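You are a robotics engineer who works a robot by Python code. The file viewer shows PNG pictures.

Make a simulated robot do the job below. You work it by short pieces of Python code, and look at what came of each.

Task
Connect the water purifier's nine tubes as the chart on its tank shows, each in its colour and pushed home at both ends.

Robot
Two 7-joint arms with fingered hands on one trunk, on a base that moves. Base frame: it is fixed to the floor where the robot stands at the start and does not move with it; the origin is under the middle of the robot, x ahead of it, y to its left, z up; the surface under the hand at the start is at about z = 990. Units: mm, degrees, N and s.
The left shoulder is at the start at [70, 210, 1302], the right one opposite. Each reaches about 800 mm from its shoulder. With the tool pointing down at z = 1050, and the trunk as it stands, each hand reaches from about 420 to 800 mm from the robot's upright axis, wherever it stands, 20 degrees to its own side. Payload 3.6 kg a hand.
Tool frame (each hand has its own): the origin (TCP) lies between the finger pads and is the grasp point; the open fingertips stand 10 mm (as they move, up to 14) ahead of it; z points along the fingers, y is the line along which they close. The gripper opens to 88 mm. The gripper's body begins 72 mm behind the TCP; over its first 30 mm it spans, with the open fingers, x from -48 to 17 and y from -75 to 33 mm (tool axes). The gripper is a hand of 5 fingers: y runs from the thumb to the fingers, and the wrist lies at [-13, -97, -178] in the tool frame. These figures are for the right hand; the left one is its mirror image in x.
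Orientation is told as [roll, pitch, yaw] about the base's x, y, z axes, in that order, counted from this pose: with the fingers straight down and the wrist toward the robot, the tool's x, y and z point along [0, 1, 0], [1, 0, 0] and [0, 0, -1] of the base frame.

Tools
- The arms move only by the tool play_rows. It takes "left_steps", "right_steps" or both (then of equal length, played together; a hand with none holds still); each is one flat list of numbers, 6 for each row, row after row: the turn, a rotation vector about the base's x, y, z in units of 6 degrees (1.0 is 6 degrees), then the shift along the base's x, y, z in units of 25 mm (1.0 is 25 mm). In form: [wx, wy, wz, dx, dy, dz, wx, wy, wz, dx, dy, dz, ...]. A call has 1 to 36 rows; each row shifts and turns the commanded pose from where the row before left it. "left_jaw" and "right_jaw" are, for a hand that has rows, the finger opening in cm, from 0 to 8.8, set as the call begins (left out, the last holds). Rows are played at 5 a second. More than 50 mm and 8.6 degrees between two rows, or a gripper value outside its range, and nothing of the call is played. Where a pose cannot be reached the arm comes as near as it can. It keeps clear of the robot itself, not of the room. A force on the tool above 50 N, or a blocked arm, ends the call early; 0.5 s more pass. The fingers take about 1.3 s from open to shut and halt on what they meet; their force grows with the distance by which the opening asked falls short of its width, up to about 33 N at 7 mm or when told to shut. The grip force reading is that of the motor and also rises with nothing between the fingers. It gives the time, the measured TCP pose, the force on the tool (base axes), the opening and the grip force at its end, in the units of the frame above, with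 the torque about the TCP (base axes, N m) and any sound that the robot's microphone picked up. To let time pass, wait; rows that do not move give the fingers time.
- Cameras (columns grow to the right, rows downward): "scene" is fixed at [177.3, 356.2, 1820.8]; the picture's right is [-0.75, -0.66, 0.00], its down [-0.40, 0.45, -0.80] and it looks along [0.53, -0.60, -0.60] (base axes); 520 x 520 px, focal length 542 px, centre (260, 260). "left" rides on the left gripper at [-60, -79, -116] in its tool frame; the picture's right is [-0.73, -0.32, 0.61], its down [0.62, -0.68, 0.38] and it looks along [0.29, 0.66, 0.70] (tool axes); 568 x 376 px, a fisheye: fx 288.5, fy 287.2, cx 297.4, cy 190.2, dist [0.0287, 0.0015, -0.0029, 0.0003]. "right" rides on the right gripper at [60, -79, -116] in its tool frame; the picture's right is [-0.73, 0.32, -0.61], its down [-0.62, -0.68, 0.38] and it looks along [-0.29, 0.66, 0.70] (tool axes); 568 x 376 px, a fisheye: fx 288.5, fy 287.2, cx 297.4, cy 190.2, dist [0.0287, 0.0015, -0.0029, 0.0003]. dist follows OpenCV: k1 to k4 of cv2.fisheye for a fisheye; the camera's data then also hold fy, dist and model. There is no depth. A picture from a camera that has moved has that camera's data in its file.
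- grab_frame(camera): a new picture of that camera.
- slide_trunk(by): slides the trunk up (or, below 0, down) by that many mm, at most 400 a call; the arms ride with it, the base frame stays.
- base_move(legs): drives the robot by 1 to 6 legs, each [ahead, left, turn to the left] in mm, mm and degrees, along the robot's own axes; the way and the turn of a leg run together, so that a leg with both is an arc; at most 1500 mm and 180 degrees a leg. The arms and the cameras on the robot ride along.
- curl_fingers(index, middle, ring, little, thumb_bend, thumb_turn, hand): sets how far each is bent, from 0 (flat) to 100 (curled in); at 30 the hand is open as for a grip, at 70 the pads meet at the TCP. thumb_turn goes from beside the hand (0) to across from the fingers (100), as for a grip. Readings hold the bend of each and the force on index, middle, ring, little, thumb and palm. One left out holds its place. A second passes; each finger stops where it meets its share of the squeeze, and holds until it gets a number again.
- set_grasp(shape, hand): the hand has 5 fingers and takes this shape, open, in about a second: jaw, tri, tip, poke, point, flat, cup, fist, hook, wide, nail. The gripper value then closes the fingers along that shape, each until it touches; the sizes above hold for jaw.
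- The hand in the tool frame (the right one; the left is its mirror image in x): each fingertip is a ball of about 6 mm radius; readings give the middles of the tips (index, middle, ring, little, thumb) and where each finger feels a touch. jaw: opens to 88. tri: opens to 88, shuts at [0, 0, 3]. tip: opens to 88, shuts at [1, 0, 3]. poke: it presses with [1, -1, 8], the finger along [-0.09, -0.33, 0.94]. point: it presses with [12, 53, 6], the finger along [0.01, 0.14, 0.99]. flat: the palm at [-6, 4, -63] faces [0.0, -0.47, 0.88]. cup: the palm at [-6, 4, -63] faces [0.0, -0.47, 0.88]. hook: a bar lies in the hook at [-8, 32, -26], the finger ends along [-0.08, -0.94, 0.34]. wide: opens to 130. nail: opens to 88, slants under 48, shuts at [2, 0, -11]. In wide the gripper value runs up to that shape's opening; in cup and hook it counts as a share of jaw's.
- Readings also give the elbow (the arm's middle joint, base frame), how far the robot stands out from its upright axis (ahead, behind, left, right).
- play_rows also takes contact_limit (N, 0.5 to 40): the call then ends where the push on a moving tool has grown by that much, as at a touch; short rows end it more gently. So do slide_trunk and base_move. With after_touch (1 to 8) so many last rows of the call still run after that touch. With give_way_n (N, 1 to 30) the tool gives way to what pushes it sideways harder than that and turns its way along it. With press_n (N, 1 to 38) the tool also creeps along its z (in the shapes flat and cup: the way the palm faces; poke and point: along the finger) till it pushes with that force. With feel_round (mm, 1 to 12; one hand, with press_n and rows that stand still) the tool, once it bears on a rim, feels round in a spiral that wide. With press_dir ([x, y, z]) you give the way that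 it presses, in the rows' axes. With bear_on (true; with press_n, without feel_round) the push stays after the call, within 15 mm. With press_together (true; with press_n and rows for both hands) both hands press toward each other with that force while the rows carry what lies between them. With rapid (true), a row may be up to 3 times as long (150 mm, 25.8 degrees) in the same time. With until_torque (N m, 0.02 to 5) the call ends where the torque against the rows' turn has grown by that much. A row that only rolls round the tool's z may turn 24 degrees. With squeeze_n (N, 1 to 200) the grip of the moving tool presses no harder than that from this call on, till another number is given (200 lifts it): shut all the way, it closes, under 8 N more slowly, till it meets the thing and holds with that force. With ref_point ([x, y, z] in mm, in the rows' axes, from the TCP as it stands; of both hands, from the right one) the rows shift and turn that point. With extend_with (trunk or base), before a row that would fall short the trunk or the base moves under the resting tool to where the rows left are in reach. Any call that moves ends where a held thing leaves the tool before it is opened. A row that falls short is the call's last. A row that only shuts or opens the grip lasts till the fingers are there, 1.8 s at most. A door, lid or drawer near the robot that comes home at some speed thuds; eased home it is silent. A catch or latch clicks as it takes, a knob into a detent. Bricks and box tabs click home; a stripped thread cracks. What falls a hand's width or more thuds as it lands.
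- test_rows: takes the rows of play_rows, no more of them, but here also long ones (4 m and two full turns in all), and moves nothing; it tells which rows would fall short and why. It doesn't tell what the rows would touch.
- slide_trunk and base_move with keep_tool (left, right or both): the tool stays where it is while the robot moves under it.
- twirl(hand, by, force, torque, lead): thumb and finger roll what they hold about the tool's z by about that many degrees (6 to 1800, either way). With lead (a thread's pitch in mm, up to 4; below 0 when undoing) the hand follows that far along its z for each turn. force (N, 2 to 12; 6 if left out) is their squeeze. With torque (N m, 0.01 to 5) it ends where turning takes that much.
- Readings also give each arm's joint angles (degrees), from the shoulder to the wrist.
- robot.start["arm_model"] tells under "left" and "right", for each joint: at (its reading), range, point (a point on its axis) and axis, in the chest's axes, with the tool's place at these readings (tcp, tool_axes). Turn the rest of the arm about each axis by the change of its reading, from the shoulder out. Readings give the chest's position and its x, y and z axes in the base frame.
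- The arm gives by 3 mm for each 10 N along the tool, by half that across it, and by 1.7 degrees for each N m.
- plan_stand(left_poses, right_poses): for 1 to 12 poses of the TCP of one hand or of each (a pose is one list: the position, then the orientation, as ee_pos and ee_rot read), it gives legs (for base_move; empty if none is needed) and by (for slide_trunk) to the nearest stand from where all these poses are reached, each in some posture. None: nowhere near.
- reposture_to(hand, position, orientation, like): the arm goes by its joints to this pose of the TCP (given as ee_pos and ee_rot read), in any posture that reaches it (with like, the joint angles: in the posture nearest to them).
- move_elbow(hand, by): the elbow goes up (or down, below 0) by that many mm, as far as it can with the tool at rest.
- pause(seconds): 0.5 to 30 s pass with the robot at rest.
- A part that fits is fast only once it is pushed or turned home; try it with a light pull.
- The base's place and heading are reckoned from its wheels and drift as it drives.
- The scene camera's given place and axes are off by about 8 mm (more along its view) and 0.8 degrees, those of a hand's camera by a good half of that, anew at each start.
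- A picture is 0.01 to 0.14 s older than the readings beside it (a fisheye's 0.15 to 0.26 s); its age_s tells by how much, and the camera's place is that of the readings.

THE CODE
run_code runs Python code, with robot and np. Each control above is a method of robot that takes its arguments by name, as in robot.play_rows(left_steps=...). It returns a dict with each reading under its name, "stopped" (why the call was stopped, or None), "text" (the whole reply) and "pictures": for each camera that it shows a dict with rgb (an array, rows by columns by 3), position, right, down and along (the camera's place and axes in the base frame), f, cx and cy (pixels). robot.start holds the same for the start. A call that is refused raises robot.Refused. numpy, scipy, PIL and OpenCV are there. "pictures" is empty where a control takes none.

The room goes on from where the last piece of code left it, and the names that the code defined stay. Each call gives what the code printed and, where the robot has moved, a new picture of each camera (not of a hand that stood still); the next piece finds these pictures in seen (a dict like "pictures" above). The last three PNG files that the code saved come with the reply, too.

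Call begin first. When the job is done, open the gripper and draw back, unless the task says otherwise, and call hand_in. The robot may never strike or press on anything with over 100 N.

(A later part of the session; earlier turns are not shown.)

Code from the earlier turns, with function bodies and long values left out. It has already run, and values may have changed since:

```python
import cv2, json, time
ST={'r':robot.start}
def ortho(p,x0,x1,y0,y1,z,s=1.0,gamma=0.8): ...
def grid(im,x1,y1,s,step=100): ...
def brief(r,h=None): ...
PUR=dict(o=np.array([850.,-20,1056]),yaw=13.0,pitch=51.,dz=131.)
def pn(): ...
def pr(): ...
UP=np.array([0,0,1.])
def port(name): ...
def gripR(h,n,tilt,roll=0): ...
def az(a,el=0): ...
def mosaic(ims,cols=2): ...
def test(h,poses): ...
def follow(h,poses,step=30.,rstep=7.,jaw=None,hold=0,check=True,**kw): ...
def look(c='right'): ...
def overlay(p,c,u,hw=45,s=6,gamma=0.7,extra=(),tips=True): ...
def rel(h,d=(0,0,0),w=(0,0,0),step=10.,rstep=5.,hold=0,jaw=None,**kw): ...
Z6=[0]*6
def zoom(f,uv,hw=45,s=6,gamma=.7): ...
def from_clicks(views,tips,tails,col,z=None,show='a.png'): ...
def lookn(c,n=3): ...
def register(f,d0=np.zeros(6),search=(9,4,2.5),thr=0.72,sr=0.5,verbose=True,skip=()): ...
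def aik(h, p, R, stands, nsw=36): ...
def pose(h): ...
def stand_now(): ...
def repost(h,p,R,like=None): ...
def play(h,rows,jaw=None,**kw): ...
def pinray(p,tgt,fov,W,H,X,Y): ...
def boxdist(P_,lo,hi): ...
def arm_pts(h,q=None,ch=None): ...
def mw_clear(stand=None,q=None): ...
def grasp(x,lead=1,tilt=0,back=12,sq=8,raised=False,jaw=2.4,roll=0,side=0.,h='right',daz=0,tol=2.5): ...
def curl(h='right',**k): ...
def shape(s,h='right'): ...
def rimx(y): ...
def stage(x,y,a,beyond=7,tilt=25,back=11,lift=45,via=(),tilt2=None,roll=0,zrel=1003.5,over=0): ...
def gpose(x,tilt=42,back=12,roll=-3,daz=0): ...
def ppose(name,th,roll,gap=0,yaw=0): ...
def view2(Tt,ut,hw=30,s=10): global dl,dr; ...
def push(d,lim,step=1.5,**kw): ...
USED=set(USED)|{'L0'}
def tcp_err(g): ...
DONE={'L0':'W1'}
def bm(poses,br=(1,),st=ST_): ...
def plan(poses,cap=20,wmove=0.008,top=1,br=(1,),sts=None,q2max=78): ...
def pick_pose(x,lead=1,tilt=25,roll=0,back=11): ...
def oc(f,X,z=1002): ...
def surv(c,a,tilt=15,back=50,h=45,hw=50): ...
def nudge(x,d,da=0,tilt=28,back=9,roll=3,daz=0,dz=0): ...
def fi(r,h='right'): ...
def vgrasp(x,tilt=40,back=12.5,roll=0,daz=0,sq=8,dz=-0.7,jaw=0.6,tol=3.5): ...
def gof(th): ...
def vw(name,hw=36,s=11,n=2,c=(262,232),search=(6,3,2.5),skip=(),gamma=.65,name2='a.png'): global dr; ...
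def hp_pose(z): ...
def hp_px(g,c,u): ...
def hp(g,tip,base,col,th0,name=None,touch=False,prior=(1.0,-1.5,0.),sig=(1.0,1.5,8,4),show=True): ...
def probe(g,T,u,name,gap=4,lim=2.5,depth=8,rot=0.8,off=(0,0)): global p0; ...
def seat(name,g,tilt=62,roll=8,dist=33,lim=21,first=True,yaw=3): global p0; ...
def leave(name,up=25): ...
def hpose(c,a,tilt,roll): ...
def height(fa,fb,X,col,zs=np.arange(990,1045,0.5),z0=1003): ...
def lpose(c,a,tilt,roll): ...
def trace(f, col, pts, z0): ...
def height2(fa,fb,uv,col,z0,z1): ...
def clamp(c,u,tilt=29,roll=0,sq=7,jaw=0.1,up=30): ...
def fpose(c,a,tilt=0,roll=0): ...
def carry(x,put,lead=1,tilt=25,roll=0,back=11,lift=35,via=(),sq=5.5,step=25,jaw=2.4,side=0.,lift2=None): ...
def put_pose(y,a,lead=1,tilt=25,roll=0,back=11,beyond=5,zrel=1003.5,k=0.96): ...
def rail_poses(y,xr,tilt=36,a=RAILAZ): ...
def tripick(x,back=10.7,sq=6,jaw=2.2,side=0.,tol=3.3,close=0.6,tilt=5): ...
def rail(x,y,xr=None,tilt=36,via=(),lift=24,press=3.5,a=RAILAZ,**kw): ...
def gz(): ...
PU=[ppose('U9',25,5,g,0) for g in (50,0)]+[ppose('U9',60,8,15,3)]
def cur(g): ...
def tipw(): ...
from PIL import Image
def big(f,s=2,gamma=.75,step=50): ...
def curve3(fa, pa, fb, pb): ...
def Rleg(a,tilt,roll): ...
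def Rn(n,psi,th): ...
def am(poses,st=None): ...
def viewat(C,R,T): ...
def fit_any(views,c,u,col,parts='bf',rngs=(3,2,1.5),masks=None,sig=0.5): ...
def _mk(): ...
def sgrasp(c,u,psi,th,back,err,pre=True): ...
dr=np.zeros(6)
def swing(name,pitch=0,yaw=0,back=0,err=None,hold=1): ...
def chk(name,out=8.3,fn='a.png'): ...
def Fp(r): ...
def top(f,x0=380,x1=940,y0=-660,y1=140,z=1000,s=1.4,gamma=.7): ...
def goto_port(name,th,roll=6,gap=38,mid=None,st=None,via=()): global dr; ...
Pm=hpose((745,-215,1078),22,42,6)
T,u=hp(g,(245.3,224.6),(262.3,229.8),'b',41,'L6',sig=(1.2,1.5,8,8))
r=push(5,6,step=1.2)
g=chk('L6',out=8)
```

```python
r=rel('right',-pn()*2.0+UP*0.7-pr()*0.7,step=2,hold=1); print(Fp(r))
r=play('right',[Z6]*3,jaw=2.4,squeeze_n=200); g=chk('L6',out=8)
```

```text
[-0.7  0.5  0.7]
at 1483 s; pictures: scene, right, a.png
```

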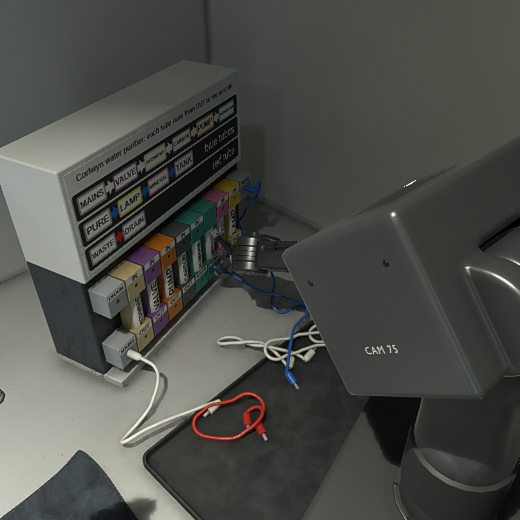

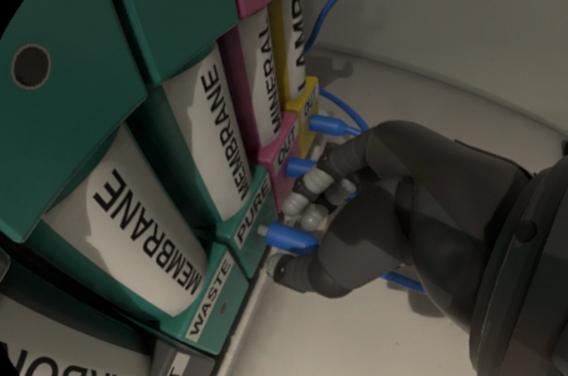

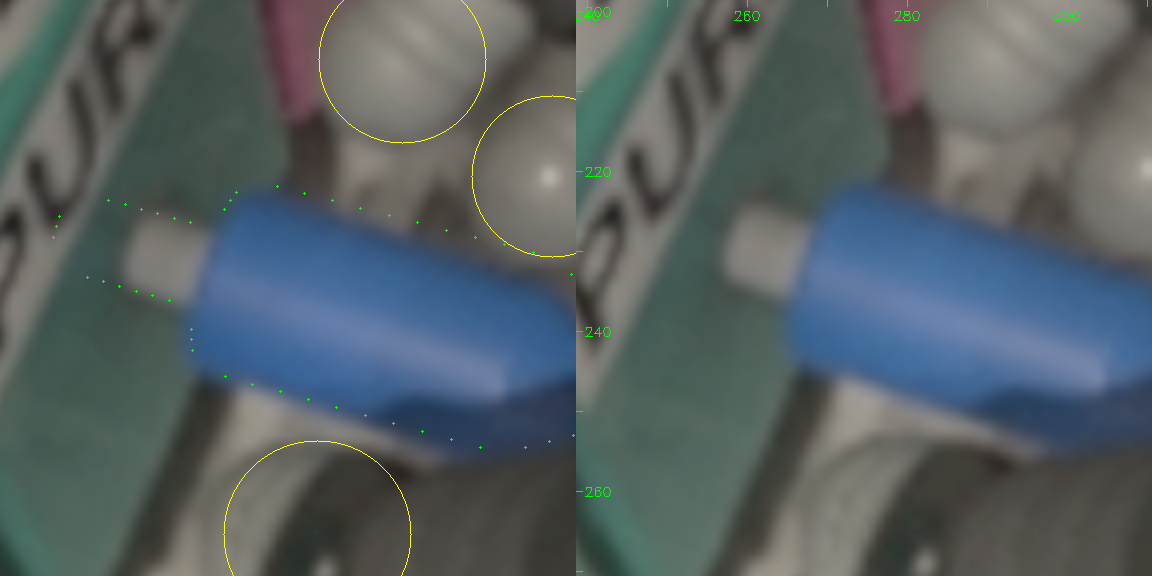

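```python
ok=seat('L6',g,first=False)
if ok: g=leave('L6')
```

```text
err [-0.4 -0.3  0.3]
t 1488.7 open 0.1 ff [4.2, 5.3, 6.6] tips [[6.2, 3.7, 2.3], [-6.9, 6.6, 5.1], [0.0, -9.7, 2.5]] F [-1.52, -0.65, 0.82] touch [[3.6, 2.7, 6.9], [-4.5, 5.0, 7.1], [-1.2, -6.2, 4.2]] 
adv 1.1 F(n,r,z) [-11.2   2.2   4.2] ff [4.7, 8.8, 0.0, 0.0, 9.8, 0.1] stop 
t 1491.5 open 0.9 ff [4.7, 8.8, 9.8] tips [[7.5, 1.4, 3.1], [-6.5, 8.1, 3.8], [-2.1, -9.9, 2.8]] F [-10.6, -4.3, 4.2] touch [[4.4, 2.9, 7.8], [-5.6, 5.2, 5.1], [-1.6, -7.0, 4.8]] stopped in row 11 (right 
NO SNAP L6
at 1495 s; pictures: scene, right, a.png
```

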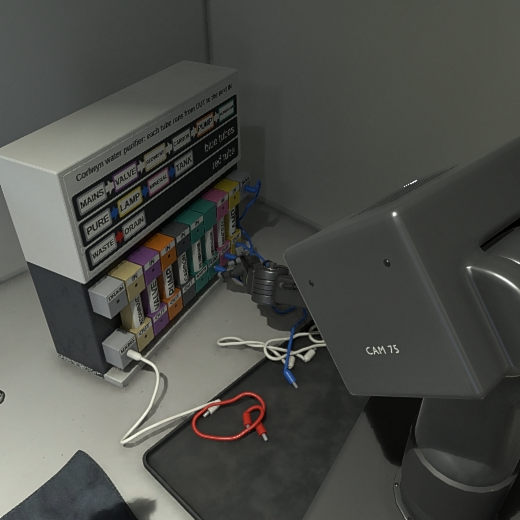

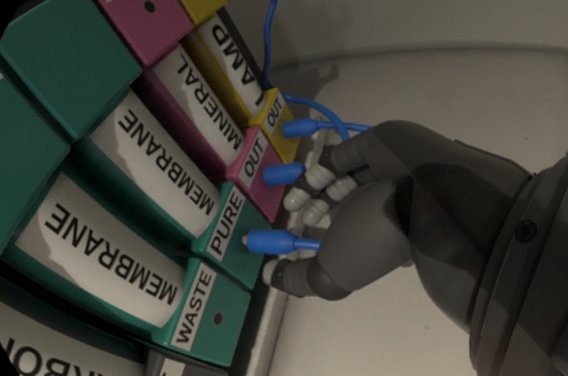

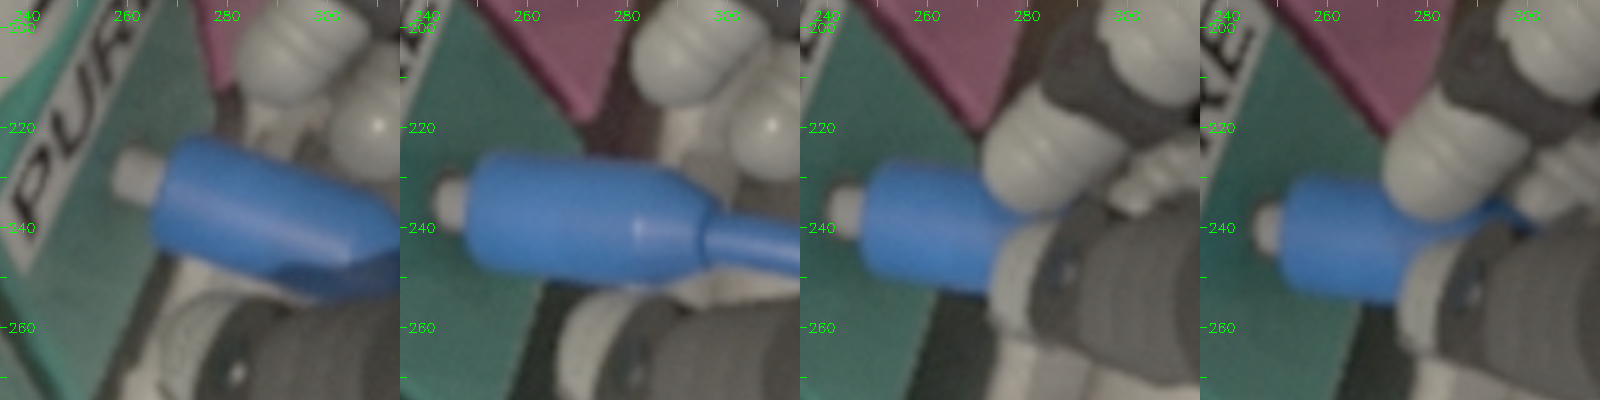

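```python
f=lookn('right',2); ga,d,obs=register(f,dr*[1,1,1,0,0,0],search=(6,3,2.5),skip=('L6',)); print(tcp_err(ga))
r=follow('right',[hpose(port('L6')-pn()*50+UP*25,PUR['yaw'],60,8),hpose(port('L6')-pn()*62+UP*22+pr()*-8,PUR['yaw'],55,-25)],step=10,hold=2)
f=lookn('right',2); gb,d,obs=register(f,dr*[1,1,1,0,0,0],search=(6,3,2.5),skip=('L6',)); print(tcp_err(gb))
c,u=fit_any([ga,gb],port('L6')-6.5*pn(),pn(),'b',parts='bfc')
dd=lambda X:np.round([(X-port('L6'))@pn(),(X-port('L6'))@pr(),(X-port('L6'))[2]],1)
print('shoulder',dd(c),'tail',dd(c-28*u))
Image.fromarray(mosaic([overlay(v,c,u,hw=40,s=7,tips=False) for v in (ga,gb)],2)).save('a.png')
```

```text
register: too few 1
[-0.38 -0.27  0.32]
reg right [-0.55 -0.03  2.63  0.88  0.38 -0.11] {'L4': 0.17, 'L5': 0.02, 'U4': 0.17, 'U5': 0.02, 'U7': 0.1, 'U8': 0.09}
[-1.21  0.85  0.44]
c [ 897.4 -310.  1058.1] u [0.98 0.19 0.03] [32, 32] 0.21
shoulder [-5.8 -0.6 -0.7] tail [-33.8  -1.5  -1.6]
at 1499 s; pictures: scene, right, a.png
```

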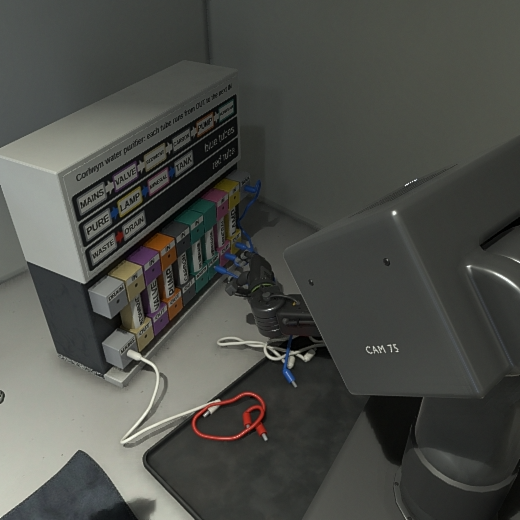

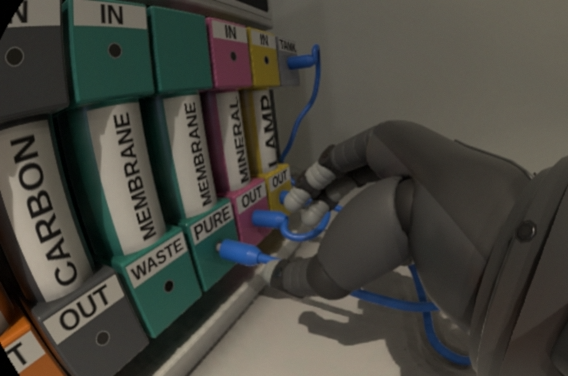

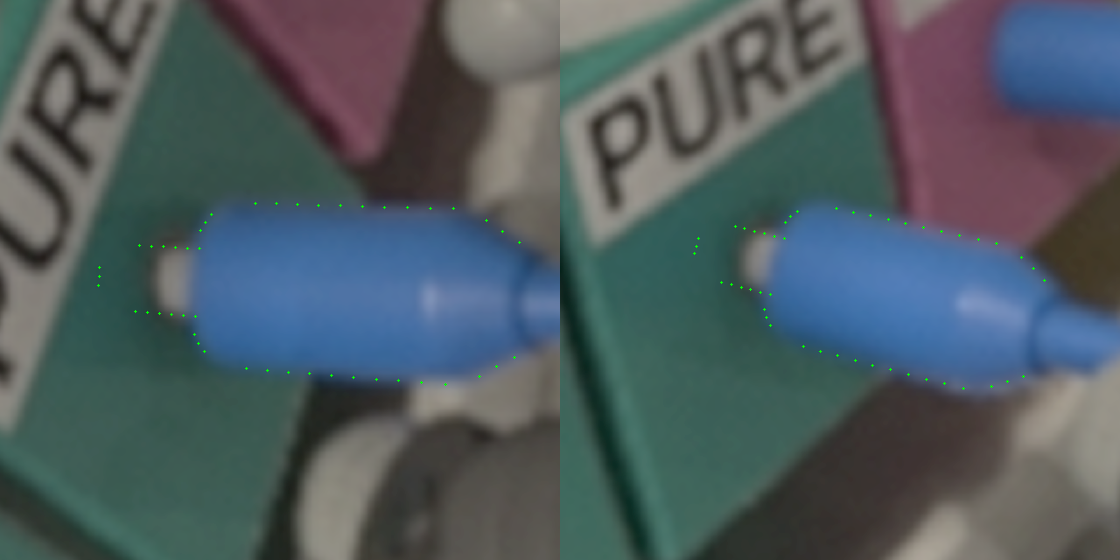

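```python
def pushfb(name,fmax=22,step=2.0,k=0.45,n=16,extra=1.0,verbose=True):
    p00=pose('right')[0].copy(); r=play('right',[Z6]*3); F=Fp(r); ok=False; log=[]
    for i in range(n):
        lat=np.clip(k*F[1:],-1.5,1.5); s_=step if np.linalg.norm(F[1:])<1.2+0.12*abs(F[0]) else 0.4
        r=rel('right',pn()*s_+pr()*lat[0]+UP*lat[1],step=5,hold=3); F=Fp(r); d=pose('right')[0]-p00
        log.append((np.round([d@pn(),d@pr(),d[2]],1).tolist(),F.tolist()))
        if 'snap' in str(r.get('heard','')) or 'click' in str(r.get('heard','')): ok=True; break
        if -F[0]>fmax or np.abs([d@pr(),d[2]]).max()>7: break
    if verbose:
        for l in log: print(l)
    fi(r)
    if ok: USED.add(name); DONE[name]=True
    print('SEATED' if ok else 'NO SNAP',name); return ok
def ease(F0=-2.0):
    for i in range(4):
        F=Fp(play('right',[Z6]*2))
        if F[0]>F0: break
        rel('right',pn()*max(F[0]*0.55,-8),step=4,hold=1)
    print('eased',F); return play('right',[Z6]*3,jaw=2.8,squeeze_n=200)
def collar(name,out=6.,tilt=68,roll=8,yaw=3,up=0.8,err=None,sq=14):
    err=dr[:3] if err is None else np.array(err)
    R=gripR('right',az(PUR['yaw']-yaw),tilt,roll); c=port(name)-(out+29.5)*pn()+UP*up; p=c-R@np.array([-0.8,1.2,3.5])-err
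    return p,R
p,R=collar('L6',5.8); am([(p,R)])
r=follow('right',[(p+UP*22-pn()*5,R),(p,R)],step=6,rstep=5,hold=1,jaw=2.6); f0=look()
r=play('right',[Z6]*7,jaw=0,squeeze_n=14); fi(r); f1=look()
ok=pushfb('L6'); f2=look()
Image.fromarray(mosaic([zoom(v,(275,235),40,6,.65) for v in (f0,f1,f2)],3)).save('a.png')
```

```text
[ 866. -316. 1061.] (-1, [17, 38, -6, 70, 165, 35, -37], [393, -255, 1165]) (49, [17, 26, 10, 70, -14, -32, 122], [395, -210, 1139])
t 1504.4 open 0.1 ff [5.1, 1.3, 4.0] tips [[6.8, -0.3, 3.2], [-7.3, 6.8, 3.5], [0.1, -6.5, 2.7]] F [-0.49, -1.02, 1.33] touch [[3.8, 2.4, 6.5], [-4.2, 4.3, 7.5], [0.5, -2.6, 4.7]] 
HEARD snap
([-0.1, 0.5, 1.1], [-2.7, 0.5, 1.0])
([1.2, 0.8, 2.0], [-6.4, -0.3, 0.5])
([2.4, 0.7, 2.4], [-9.4, 0.2, 0.3])
([3.9, 1.2, 2.5], [-10.7, 0.4, 0.8])
([5.6, 1.4, 2.8], [-11.4, 0.4, 0.4])
t 1509.6 open 0.1 ff [4.6, 4.6, 7.0] tips [[5.9, 0.3, 3.1], [-7.6, 6.5, 3.8], [-1.6, -7.1, 3.3]] F [-11.09, -2.53, 0.36] touch [[3.5, 1.1, 6.8], [-4.3, 5.7, 9.3], [-1.0, -4.3, 5.6]] 
SEATED L6
at 1510 s; pictures: scene, right, a.png
```

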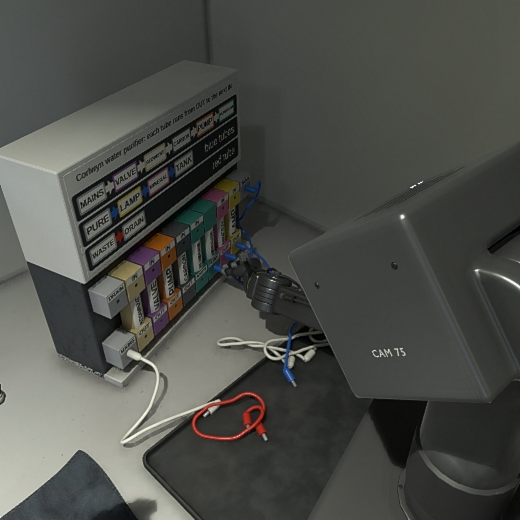

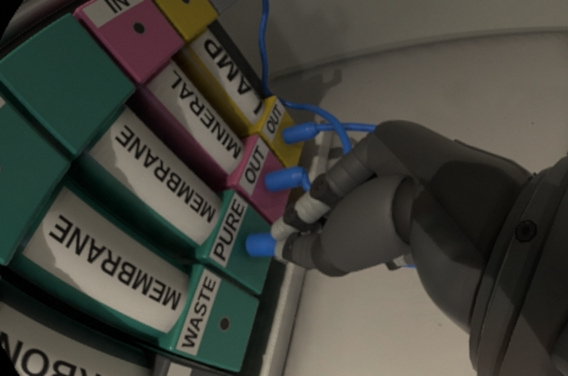

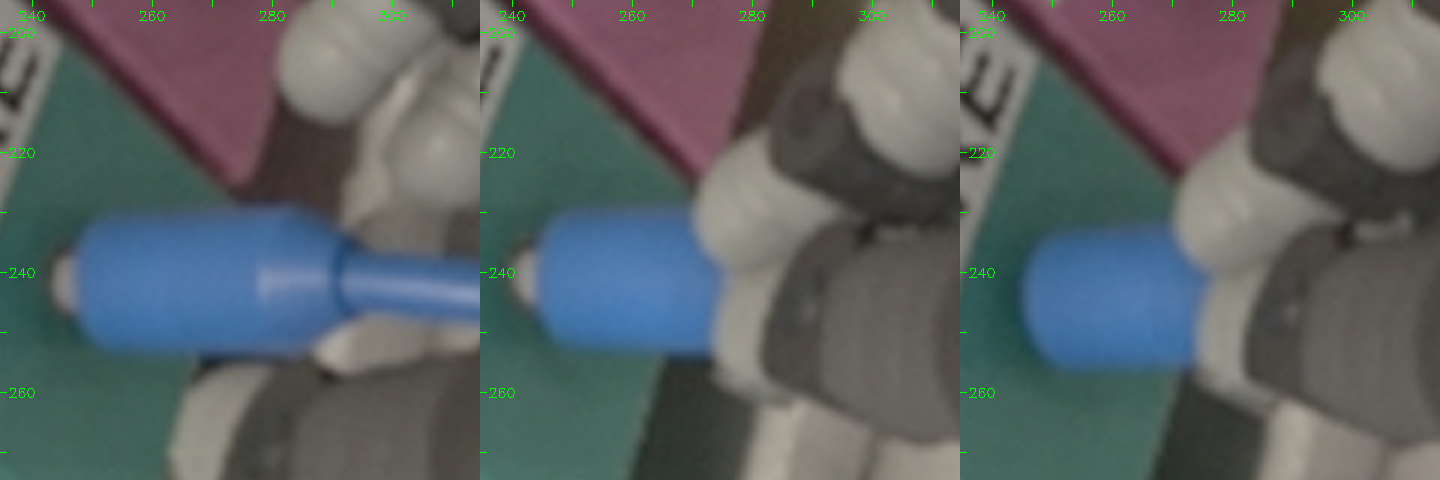

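```python
def finish(name):
    r=rel('right',pn()*3.5,step=2,hold=3); print('final',Fp(r)); ease(); return leave(name)
g=finish('L6')
r=follow('right',[hpose((720,-330,1150),60,20,0),hpose((680,-380,1160),85,5,5)],step=25,hold=2); fa=lookn('right',2); fl=lookn('left',2)
Image.fromarray(top(fa,480,940,-600,-40,1002,2)).save('a.png'); brief(r,'right')
```

```text
final [-12.2   0.1   0.9]
eased [-1.4  0.9  1.2]
reg right [ 2.06  1.55 -1.93 -0.07  0.17 -0.12] {'L5': 0.03, 'U4': 0.01, 'U5': 0.02, 'U7': 0.03, 'U8': 0.02}
right pos [657.6, -400.1, 1160.9] rot [4.7, 5.0, -7.0] F [-0.3, -0.3, -0.3] open 27.3 grip 0.1 q [-46.5, 78.0, 47.9, 92.4, 80.9, -58.7, 10.6] elbow [278.3, -394.9, 1345.5]
stopped None base [152.7, 101.4, 8.1] out [477.0, 267.0, 561.0, 635.0] chest [155.8, 105.4, 1388.8]
at 1521 s; pictures: scene, right, b.png, a.png
```

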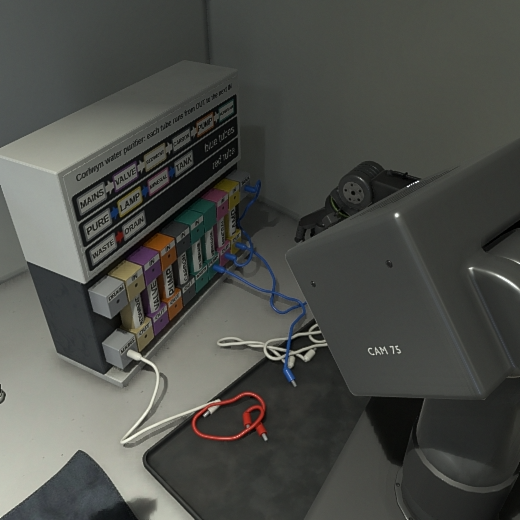

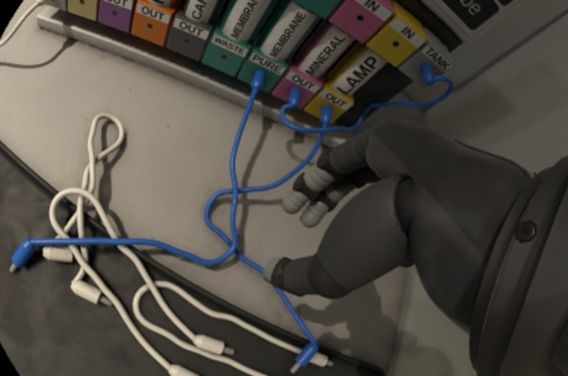

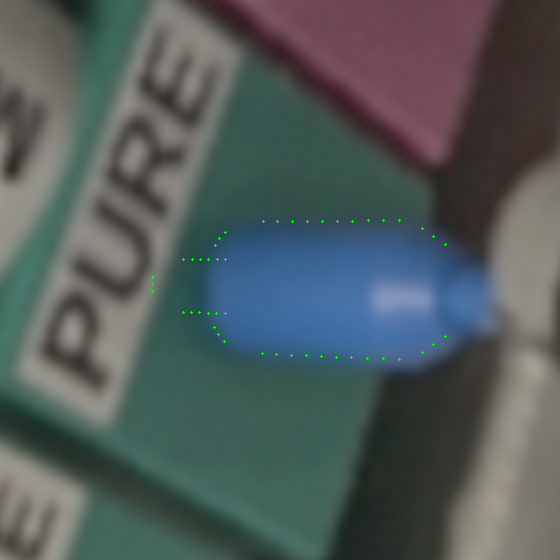

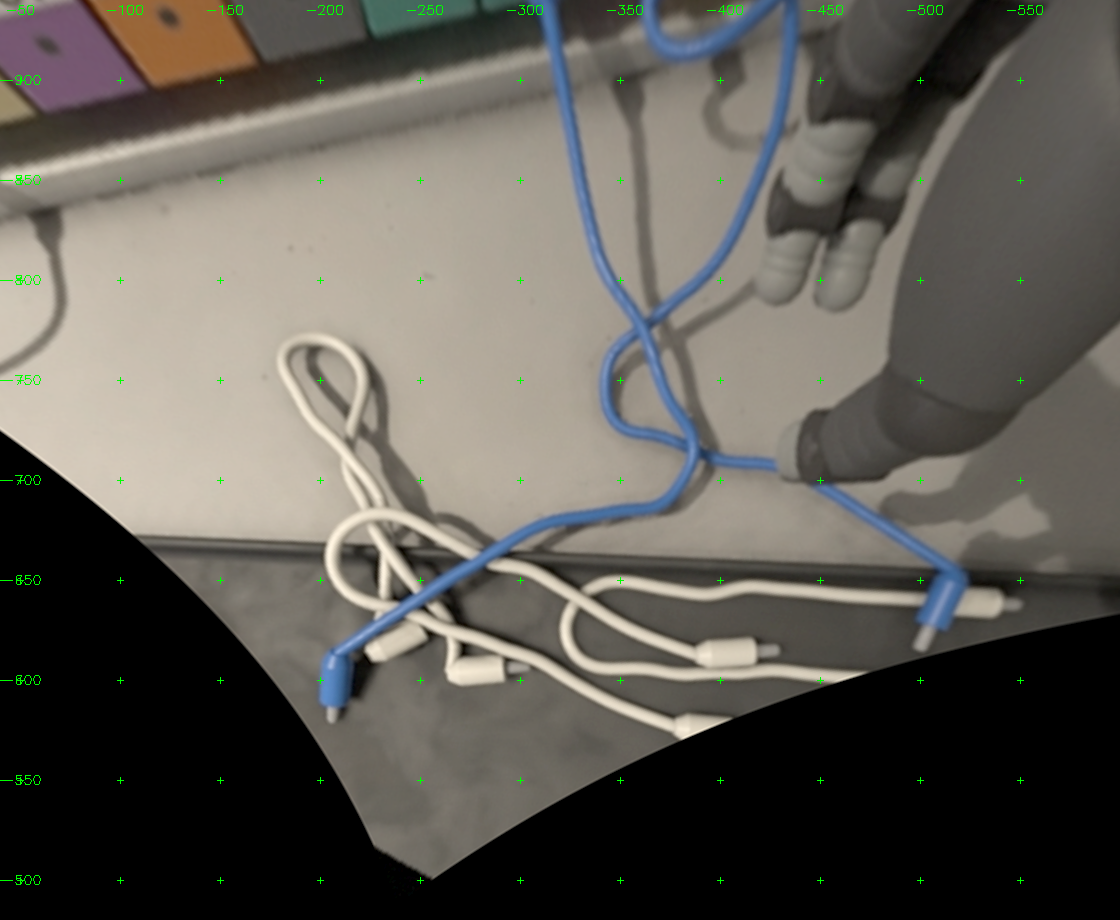

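```python
xa=np.array([590,-207,1003,178,-30.]); xb=np.array([628,-504,1004,158,-22.])
sts=np.array([(x_,y_,h_,1385) for x_ in range(-60,201,20) for y_ in range(20,341,20) for h_ in (-15,0,15)],float)
def plan2(poses,sts=sts,top=3,wmove=0.006,cap=28,elz=1150):
    s0=stand_now(); st=np.r_[sts,[s0]]; st[:,3]=s0[3]; tot=np.full(len(st),99.); qq=[]
    for p,R in poses:
        q,M,el=aik('right',p,R,st,24); M=M[:,:,1].copy(); q=q[:,:,1]
        M[(el[...,1]<-540)|(el[...,2]<elz)|(q[...,2]>25)|(q[...,1]<12)|(q[...,1]>100)]=-50
        j=M.argmax(1); tot=np.minimum(tot,M.max(1)); qq.append(q[np.arange(len(st)),j])
    d=np.linalg.norm((st-s0)*[1,1,5,0],axis=1); sc=np.minimum(tot,cap)-wmove*d+0.03*tot-2*(d>1)
    for j in np.argsort(-sc)[:top]: print('stand',st[j][:3].round(),'margin',round(tot[j]),'now',round(tot[-1]),[a[j].round().astype(int).tolist() for a in (qq[0],qq[-1])])
    return st[sc.argmax()]
for x_ in (xa,xb):
    P=gpose(x_,42,14,8); print('wrist',(P[0]+P[1]@[-13,-97,-178]).round(),'cam',(P[0]+P[1]@[60,-79,-116]).round()); plan2([P])
```

```text
wrist [ 644. -287. 1195.] cam [ 561. -266. 1147.]
stand [180.  80.  15.] margin 30 now 24 [[69, 85, -105, 98, 122, -51, -73], [69, 85, -105, 98, 122, -51, -73]]
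stand [200.  80.  15.] margin 31 now 24 [[70, 88, -107, 103, 121, -50, -72], [70, 88, -107, 103, 121, -50, -72]]
stand [160.  60.  15.] margin 31 now 24 [[78, 81, -113, 96, 123, -50, -71], [78, 81, -113, 96, 123, -50, -71]]
wrist [ 675. -608. 1186.] cam [ 600. -558. 1151.]
stand [160. 104.  10.] margin -50 now -50 [[49, 54, 37, 11, 18, -107, -108], [49, 54, 37, 11, 18, -107, -108]]
stand [160. 100.  15.] margin -50 now -50 [[40, 60, 32, 11, 32, -107, -108], [40, 60, 32, 11, 32, -107, -108]]
stand [160. 120.  15.] margin -50 now -50 [[39, 61, 34, 11, 32, -108, -109], [39, 61, 34, 11, 32, -108, -109]]
at 1521 s; pictures: none, as the robot has not moved
```

```python
r=follow('right',[hpose((650,-260,1110),140,15,5)],step=25,hold=0)
V=surv(np.array([596,-207,1008.]),175,tilt=12,back=48,h=50); brief(ST['r'],'right')
```

```text
right pos [624.3, -230.8, 1057.8] rot [11.9, 2.0, 82.8] F [0.0, 0.0, -0.1] open 27.3 grip 0.2 q [-67.3, 117.1, 22.2, 80.2, 159.8, -56.2, -98.6] elbow [439.3, -337.7, 1422.1]
stopped None base [152.7, 101.4, 8.1] out [494.0, 267.0, 562.0, 564.0] chest [156.5, 106.2, 1390.8]
at 1528 s; pictures: scene, right, a.png
```

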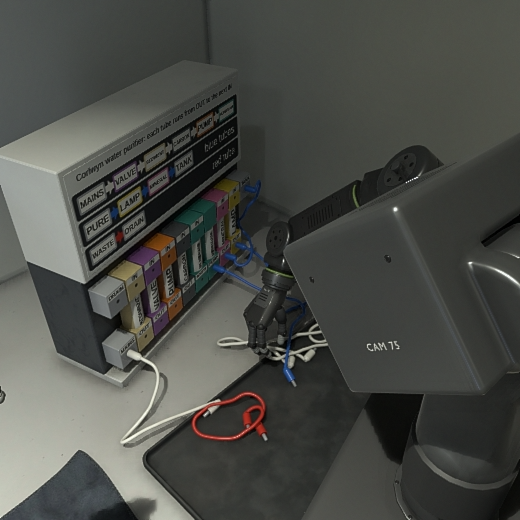

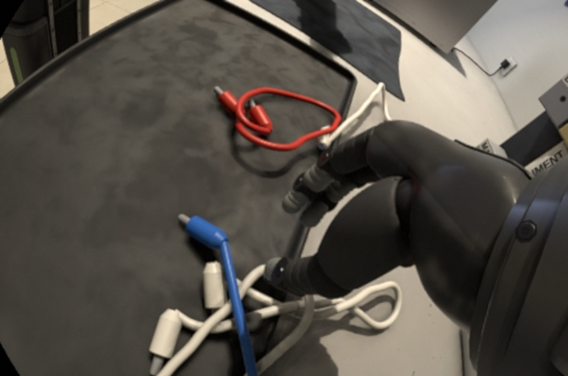

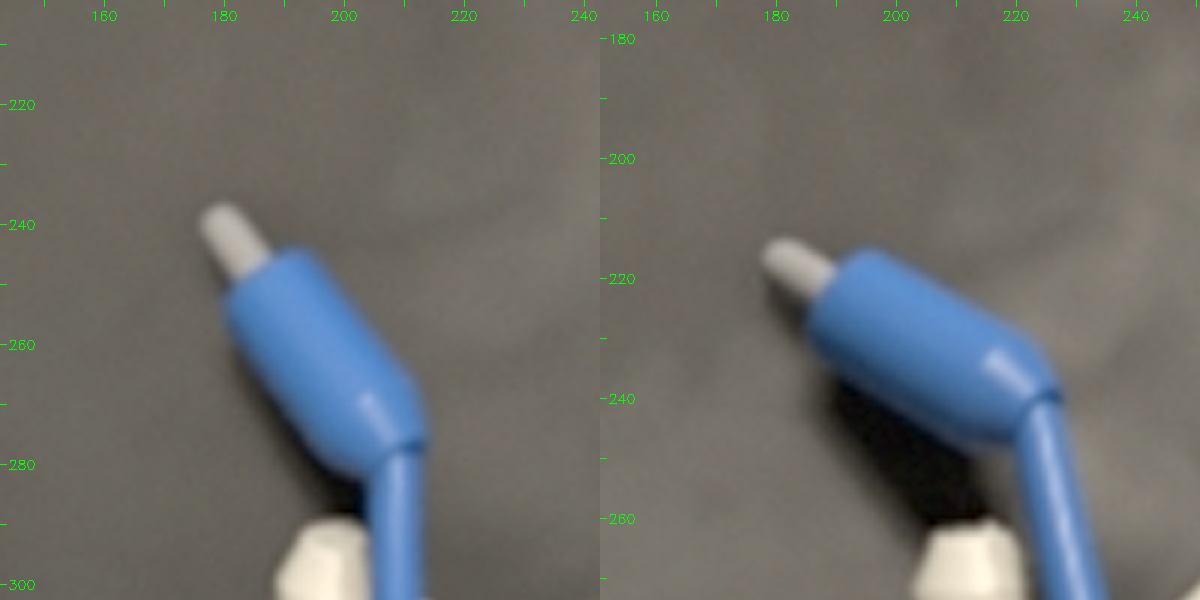

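```python
x=from_clicks(V,[(177.8,237.5),(178.5,215)],[(208.8,277.5),(224,240.5)],'b')
print('tail',x[:3]-28*az(x[3],x[4]),'tip',x[:3]+13*az(x[3],x[4]))
def tipsat(p,R,jaw=2.4): o=jaw*5+6.5; return [p+R@np.array(t) for t in ((7,o,3),(-7,o,3),(0,-o,3))]
def mark(f,pts,rad=7,x0=None,s=4,hw=45,z=None):
    c=np.mean(pts,0); z=c[2] if z is None else z; im=grid(ortho(f,c[0]-hw*1.5,c[0]+hw*1.5,c[1]-hw*1.5,c[1]+hw*1.5,z,s,.7),c[0]+hw*1.5,c[1]+hw*1.5,s,20)
    for X in pts: cv2.circle(im,(int((c[1]+hw*1.5-X[1])*s),int((c[0]+hw*1.5-X[0])*s)),int(rad*s),(255,255,0),1)
    return im
P=gpose(x,42,14,0); print(np.round(tipsat(*P,2.2),1)); am([P])
Image.fromarray(mosaic([mark(v,tipsat(*P,2.2),z=1004) for v in V],2)).save('b.png')
```

```text
len 40.9 plug [ 590.6 -207.8 1002.5  163.5  -26.2] [47, 47] 0.29
tail [ 614.69 -214.9  1014.89] tip [ 579.41 -204.45  996.8 ]
[[ 601.2 -192.6 1010.6]
 [ 614.1 -196.5 1006.8]
 [ 597.7 -228.1 1008.7]]
[ 603. -212. 1012.] (28, [79, 76, -118, 83, -37, 53, 96], [407, -360, 1360]) (25, [65, 77, -101, 83, 137, -56, -80], [398, -363, 1348])
at 1528 s; pictures: a.png, b.png
```

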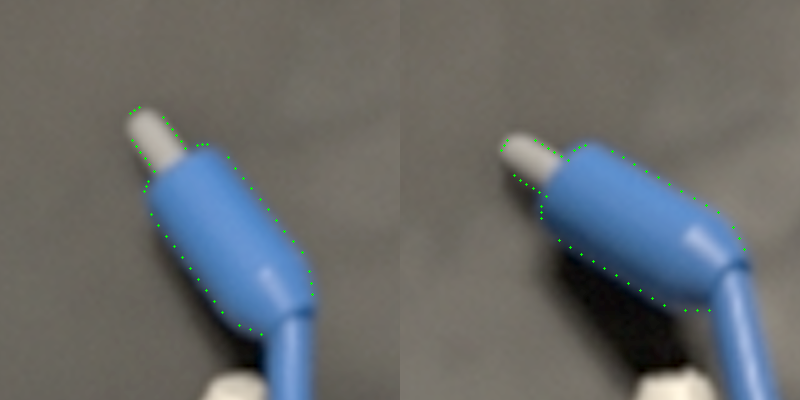

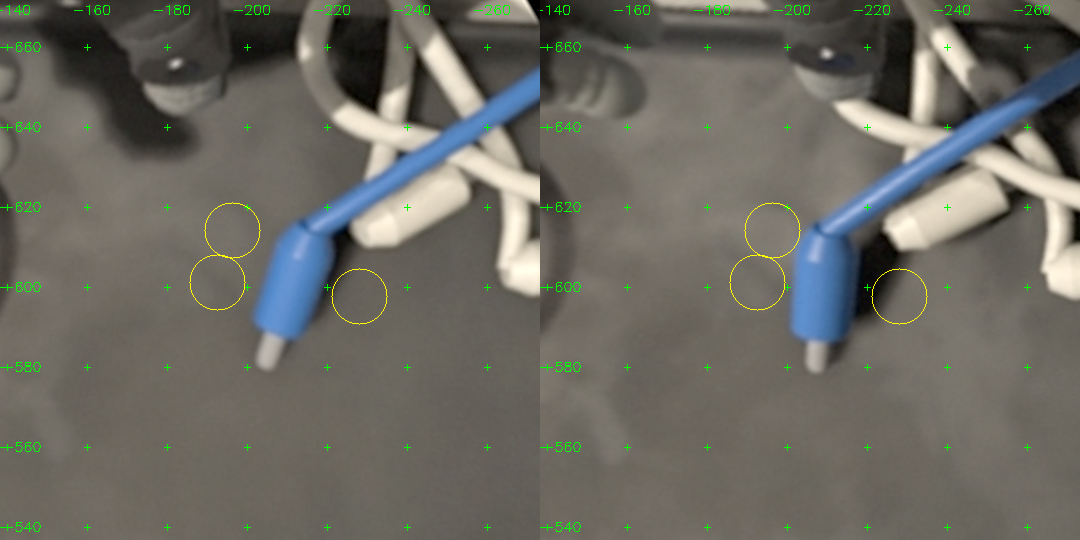

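```python
f0=vgrasp(x,tilt=43,back=14,roll=0,sq=7,dz=-1.6); f1=look()
r=rel('right',UP*30,step=6,hold=1); fi(r); f2=look(); brief(r,'right')
Image.fromarray(mosaic([zoom(v,(280,235),45,5,.65) for v in (f0,f1,f2)],3)).save('a.png')
PU=[ppose('U8',43,6,38),ppose('U8',50,6,0),collar('U8')]
am(PU); s=plan2(PU)
```

```text
TEST: right hand would fall short: row 3 (row 3: joint 1, 5 at its end (1 is at the shoulder); short by 18.0 mm and 0.0 degrees; another posture of the arm reaches the last pose; with extend_with the robot looks for a place from which the rows are in reach)
Traceback (most recent call last):
  File "code270", line 1, in <module>
    f0=vgrasp(x,tilt=43,back=14,roll=0,sq=7,dz=-1.6); f1=look()
  File "code145", line 7, in vgrasp
    if not test('right',[(p+UP*25,R),(p,R)]): raise RuntimeError('pick not reachable')
                                              ^^^^^^^^^^^^^^^^^^^^^^^^^^^^^^^^^^^^^^^^
RuntimeError: pick not reachable
at 1528 s; pictures: scene
```

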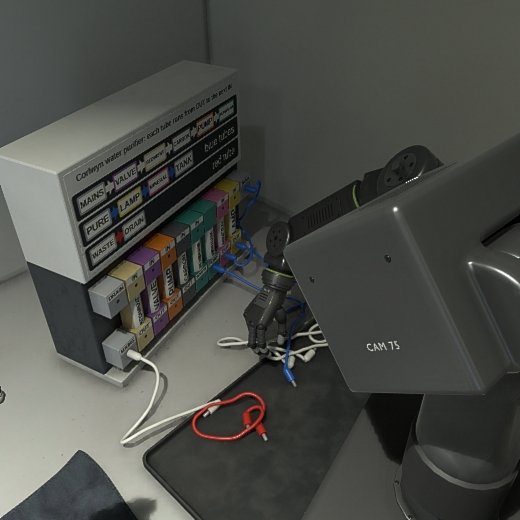

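```python
P=gpose(x,43,14,0); Pu=(P[0]+[10,-10,110],P[1])
r=follow('right',[hpose((640,-225,1120),160,15,0)],hold=1); brief(r,'right'); am([Pu])
```

```text
right pos [621.6, -244.3, 1123.4] rot [15.1, 0.1, 67.9] F [-0.2, 0.5, 0.0] open 27.3 grip 0.0 q [-47.0, 106.2, 16.5, 86.6, 150.9, -59.4, -77.5] elbow [382.5, -368.2, 1433.9]
stopped None base [152.7, 101.4, 8.1] out [484.0, 267.0, 561.0, 586.0] chest [157.3, 106.2, 1389.7]
[ 613. -222. 1122.] (25, [-41, 121, -6, 90, -5, 56, 83], [433, -328, 1488]) (16, [-45, 104, 16, 90, 148, -62, -77], [392, -367, 1428])
at 1530 s; pictures: scene, right
```

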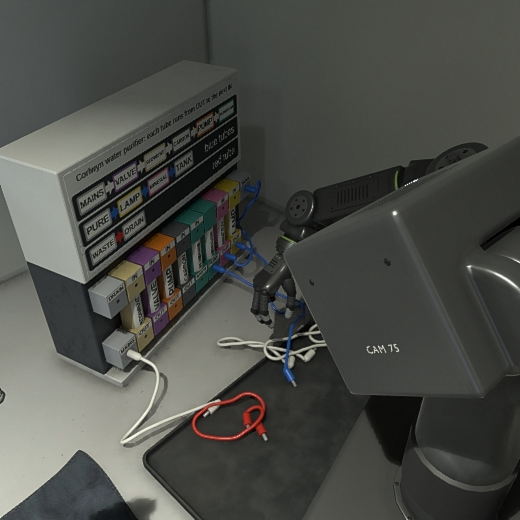

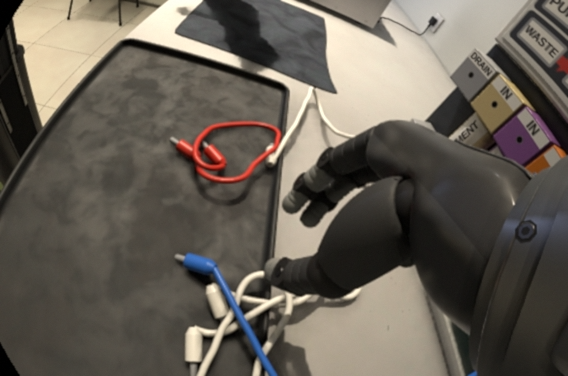

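```python
def goodq(p,R,b=1,ref=None,q2max=88):
    q,M,el=aik('right',p,R,[stand_now()],72); m=M[0,:,b].copy(); q=q[0,:,b]
    m[(el[0,:,1]<-540)|(el[0,:,2]<1200)|(q[:,2]>-10)|(q[:,1]>q2max)|(q[:,1]<15)]=-50; j=m.argmax(); return q[j],m[j]
def simpath(q1):
    q0=np.array(ST['r']['right_joint angles'],float)
    for t in np.linspace(0,1,6):
        A=arm_pts('right',q0+t*(q1-q0)); print(round(t,1),'tcp',A[-1].round(),'wrist',A[14].round(),'elbow',A[7].round())
Pu=hpose((625,-235,1110),140,15,0); q1,m=goodq(*Pu); print(q1.round(),m); simpath(q1)
```

```text
[-20.  75.  14.  96. 111. -65. -42.] -50.0
0.0 tcp [ 640. -222. 1125.] wrist [ 662. -333. 1293.] elbow [ 406. -357. 1434.]
0.2 tcp [ 631. -235. 1126.] wrist [ 647. -345. 1296.] elbow [ 382. -369. 1418.]
0.4 tcp [ 625. -241. 1124.] wrist [ 634. -352. 1294.] elbow [ 361. -378. 1397.]
0.6 tcp [ 622. -243. 1121.] wrist [ 623. -354. 1291.] elbow [ 344. -382. 1372.]
0.8 tcp [ 623. -239. 1116.] wrist [ 616. -350. 1286.] elbow [ 331. -382. 1344.]
1.0 tcp [ 629. -231. 1112.] wrist [ 612. -342. 1280.] elbow [ 323. -378. 1314.]
at 1530 s; pictures: none, as the robot has not moved
```

```python
P=gpose(x,43,14,0)
for dz in (0,30,55):
    q,M,el=aik('right',P[0]+UP*dz,P[1],[stand_now()],72); k=np.where(M[0,:,1]>8)[0]
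    print(dz,[(q[0,j,1].round().astype(int).tolist(),round(M[0,j,1]),round(el[0,j,2])) for j in k])
q1,m=goodq(P[0]+UP*55,P[1]); print(q1.round(),m); simpath(q1)
```

```text
0 [([89, 74, -131, 82, 149, -53, -87], 15, 1369), ([78, 76, -117, 82, 143, -55, -83], 21, 1358), ([65, 77, -100, 82, 138, -57, -80], 24, 1346), ([51, 77, -83, 82, 132, -59, -77], 22, 1333), ([37, 76, -66, 82, 128, -62, -75], 19, 1320), ([27, 75, -51, 82, 123, -65, -72], 16, 1306), ([18, 72, -40, 82, 118, -67, -71], 14, 1293), ([13, 70, -31, 82, 114, -70, -69], 11, 1279)]
30 [([99, 77, -137, 86, 146, -55, -82], 10, 1384), ([87, 79, -121, 86, 141, -57, -79], 23, 1371), ([70, 80, -100, 86, 135, -59, -76], 22, 1358), ([50, 80, -78, 86, 130, -62, -73], 19, 1344), ([33, 79, -57, 86, 126, -65, -71], 16, 1329), ([21, 77, -42, 86, 121, -67, -68], 14, 1315), ([14, 74, -31, 86, 117, -70, -67], 11, 1300)]
55 [([-58, 137, -16, 89, -150, -55, -125], 8, 1485), ([-56, 134, -13, 89, -156, -53, -121], 8, 1482), ([92, 81, -121, 89, 138, -60, -75], 21, 1378), ([68, 82, -95, 89, 133, -62, -72], 19, 1363), ([44, 82, -67, 89, 128, -65, -69], 16, 1348), ([26, 80, -45, 89, 124, -68, -67], 13, 1333), ([15, 77, -31, 89, 119, -71, -65], 10, 1318)]
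[  92.   81. -121.   89.  138.  -60.  -75.] 21.4942830142721
0.0 tcp [ 640. -222. 1125.] wrist [ 662. -333. 1293.] elbow [ 406. -357. 1434.]
0.2 tcp [ 617. -274. 1123.] wrist [ 624. -382. 1295.] elbow [ 366. -374. 1432.]
0.4 tcp [ 596. -283. 1102.] wrist [ 599. -399. 1268.] elbow [ 342. -383. 1409.]
0.6 tcp [ 589. -258. 1076.] wrist [ 598. -383. 1236.] elbow [ 343. -383. 1381.]
0.8 tcp [ 594. -224. 1062.] wrist [ 616. -349. 1221.] elbow [ 364. -376. 1367.]
1.0 tcp [ 607. -207. 1066.] wrist [ 641. -318. 1232.] elbow [ 391. -366. 1377.]
at 1530 s; pictures: none, as the robot has not moved
```

```python
r=repost('right',P[0]+UP*55,P[1],like=[68,82,-95,89,133,-62,-72]); brief(r,'right'); print(gz())
f=lookn('right',2); Image.fromarray(overlay(f,x[:3],az(x[3],x[4]),hw=50,s=6)).save('b.png')
f0=vgrasp(x,tilt=43,back=14,roll=0,sq=7,dz=-1.6); f1=look()
r=rel('right',UP*30,step=6,hold=1); fi(r); f2=look(); brief(r,'right')
Image.fromarray(mosaic([zoom(v,(280,235),45,5,.65) for v in (f0,f1,f2)],3)).save('a.png')
PU=[ppose('U8',43,6,38),ppose('U8',50,6,0),collar('U8')]
am(PU); s=plan2(PU)
```

```text
right pos [583.2, -229.3, 1066.5] rot [17.2, 0.2, 71.4] F [0.6, 1.0, -1.6] open 27.3 grip 0.1 q [57.4, 83.6, -82.7, 90.4, 130.7, -63.0, -70.5] elbow [350.3, -383.9, 1356.0]
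stopped None base [152.7, 101.4, 8.1] out [457.0, 267.0, 561.0, 584.0] chest [157.1, 106.6, 1391.0]
[ 601.3 -211.4 1063.6]
z-want -1.3
t 1536.5 open 23.8 ff [0.0, 0.1, 0.1] tips [[7.6, 18.4, 2.8], [-6.9, 18.2, 3.1], [0.2, -17.6, 2.3]] F [-0.1, 0.2, 0.5] touch [] 
t 1538.9 open 11.8 ff [2.9, 2.8, 5.1] tips [[6.8, 10.6, 3.4], [-7.3, 9.5, 3.5], [0.3, -10.2, 1.6]] F [0.08, -0.09, 0.22] touch [[5.8, 8.0, 3.5], [-6.5, 7.2, 1.2], [1.8, -6.0, 0.5]] 
t 1540.4 open 10.5 ff [2.1, 3.3, 5.2] tips [[6.8, 10.6, 3.4], [-7.3, 9.5, 3.5], [-1.1, -10.7, 1.5]] F [0.4, 0.2, -0.7] touch [[6.5, 7.2, 3.7], [-6.5, 6.9, 2.1], [-0.9, -6.9, 1.9]] 
right pos [585.4, -230.4, 1040.2] rot [16.7, 0.4, 71.3] F [0.4, 0.2, -0.7] open 10.5 grip 7.3 q [53.7, 81.3, -82.2, 87.6, 131.1, -60.7, -73.4] elbow [355.7, -378.1, 1349.6]
stopped None base [152.7, 101.4, 8.1] out [457.0, 267.0, 561.0, 581.0] chest [156.9, 106.5, 1391.1]
[ 875. -419. 1191.] (40, [91, 70, -107, 61, -123, 39, -62], [444, -339, 1386]) (40, [91, 70, -107, 61, 57, -39, 118], [444, -339, 1386])
[ 911. -410. 1191.] (40, [87, 63, -106, 52, -124, 31, -55], [471, -317, 1376]) (49, [83, 63, -98, 52, 53, -32, 123], [469, -318, 1368])
[ 888. -414. 1191.] (0, [96, 16, 127, 66, 164, 33, 148], [567, -143, 1404]) (45, [29, 56, -13, 66, 15, -36, 127], [416, -318, 1252])
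stand [160. 104.  10.] margin 38 now 38 [[77, 70, -84, 61, 52, -43, 114], [27, 51, -4, 66, 14, -37, 118]]
stand [160. 120.  15.] margin 39 now 38 [[63, 77, -68, 61, 54, -42, 109], [17, 61, -1, 66, 19, -33, 125]]
stand [160. 100.  15.] margin 37 now 38 [[66, 78, -73, 65, 51, -44, 114], [16, 53, 9, 70, 15, -38, 117]]
at 1540 s; pictures: scene, right, b.png, a.png
```

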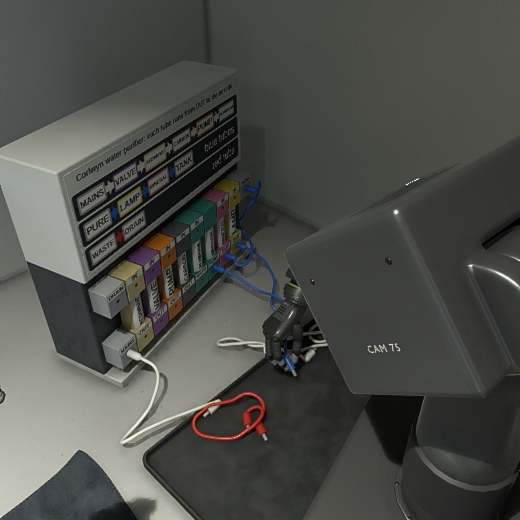

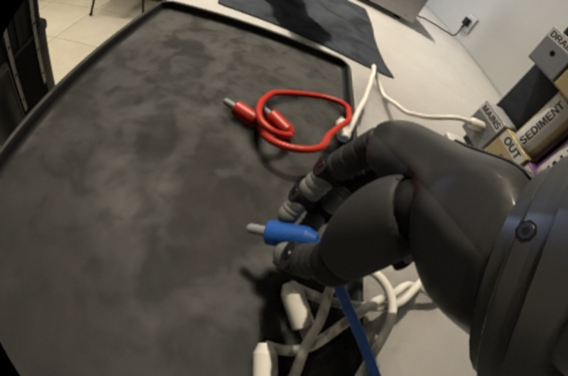

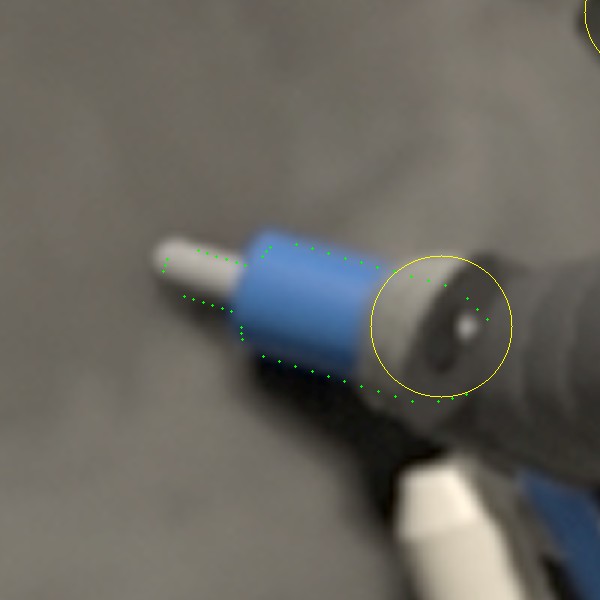

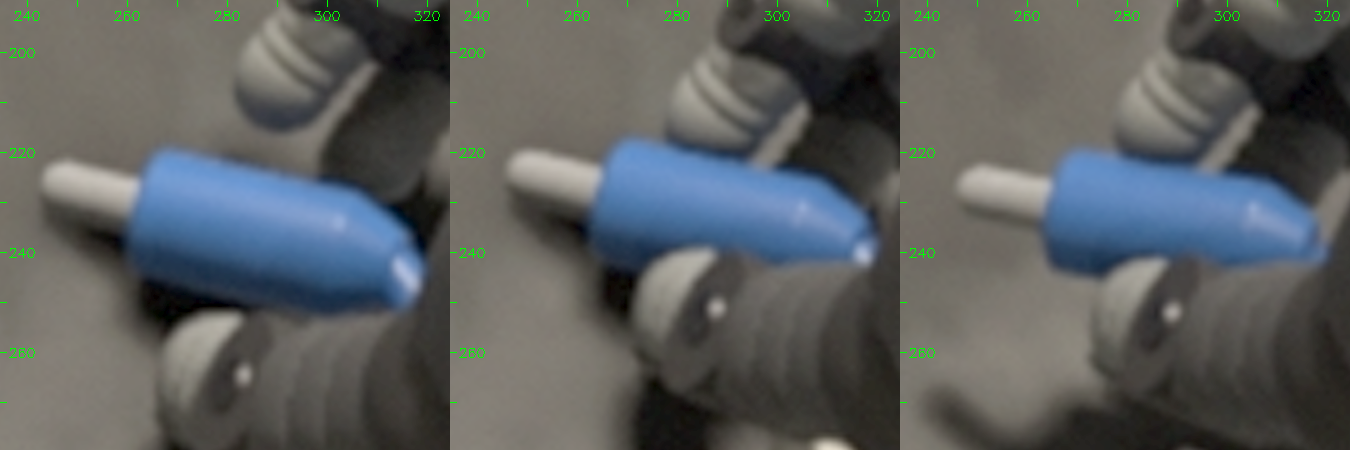

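```python
PP=[hpose((640,-255,1100),135,25,-5),hpose((700,-325,1165),90,35,-15),hpose((770,-395,1192),45,42,-5)]
print(test('right',PP+[PU[0]]))
r=follow('right',PP,step=15,hold=1); fi(r); brief(r,'right'); f=look(); Image.fromarray(big(f)).save('b.png')
```

```text
True
t 1545.4 open 11.0 ff [2.2, 2.8, 4.8] tips [[6.8, 10.6, 3.4], [-7.3, 9.5, 3.5], [-0.5, -10.4, 1.9]] F [-0.7, -0.9, 0.2] touch [[6.6, 7.2, 2.7], [-4.3, 6.6, 2.0], [-0.1, -6.3, 1.7]] 
right pos [742.5, -420.3, 1193.5] rot [41.8, -5.3, -47.5] F [-0.7, -0.9, 0.2] open 11.0 grip 7.1 q [50.5, 96.4, -70.0, 88.2, 67.5, -15.1, 83.0] elbow [294.9, -394.3, 1400.0]
stopped None base [152.7, 101.4, 8.1] out [530.0, 267.0, 561.0, 669.0] chest [156.2, 106.3, 1391.3]
at 1545 s; pictures: scene, right, b.png
```

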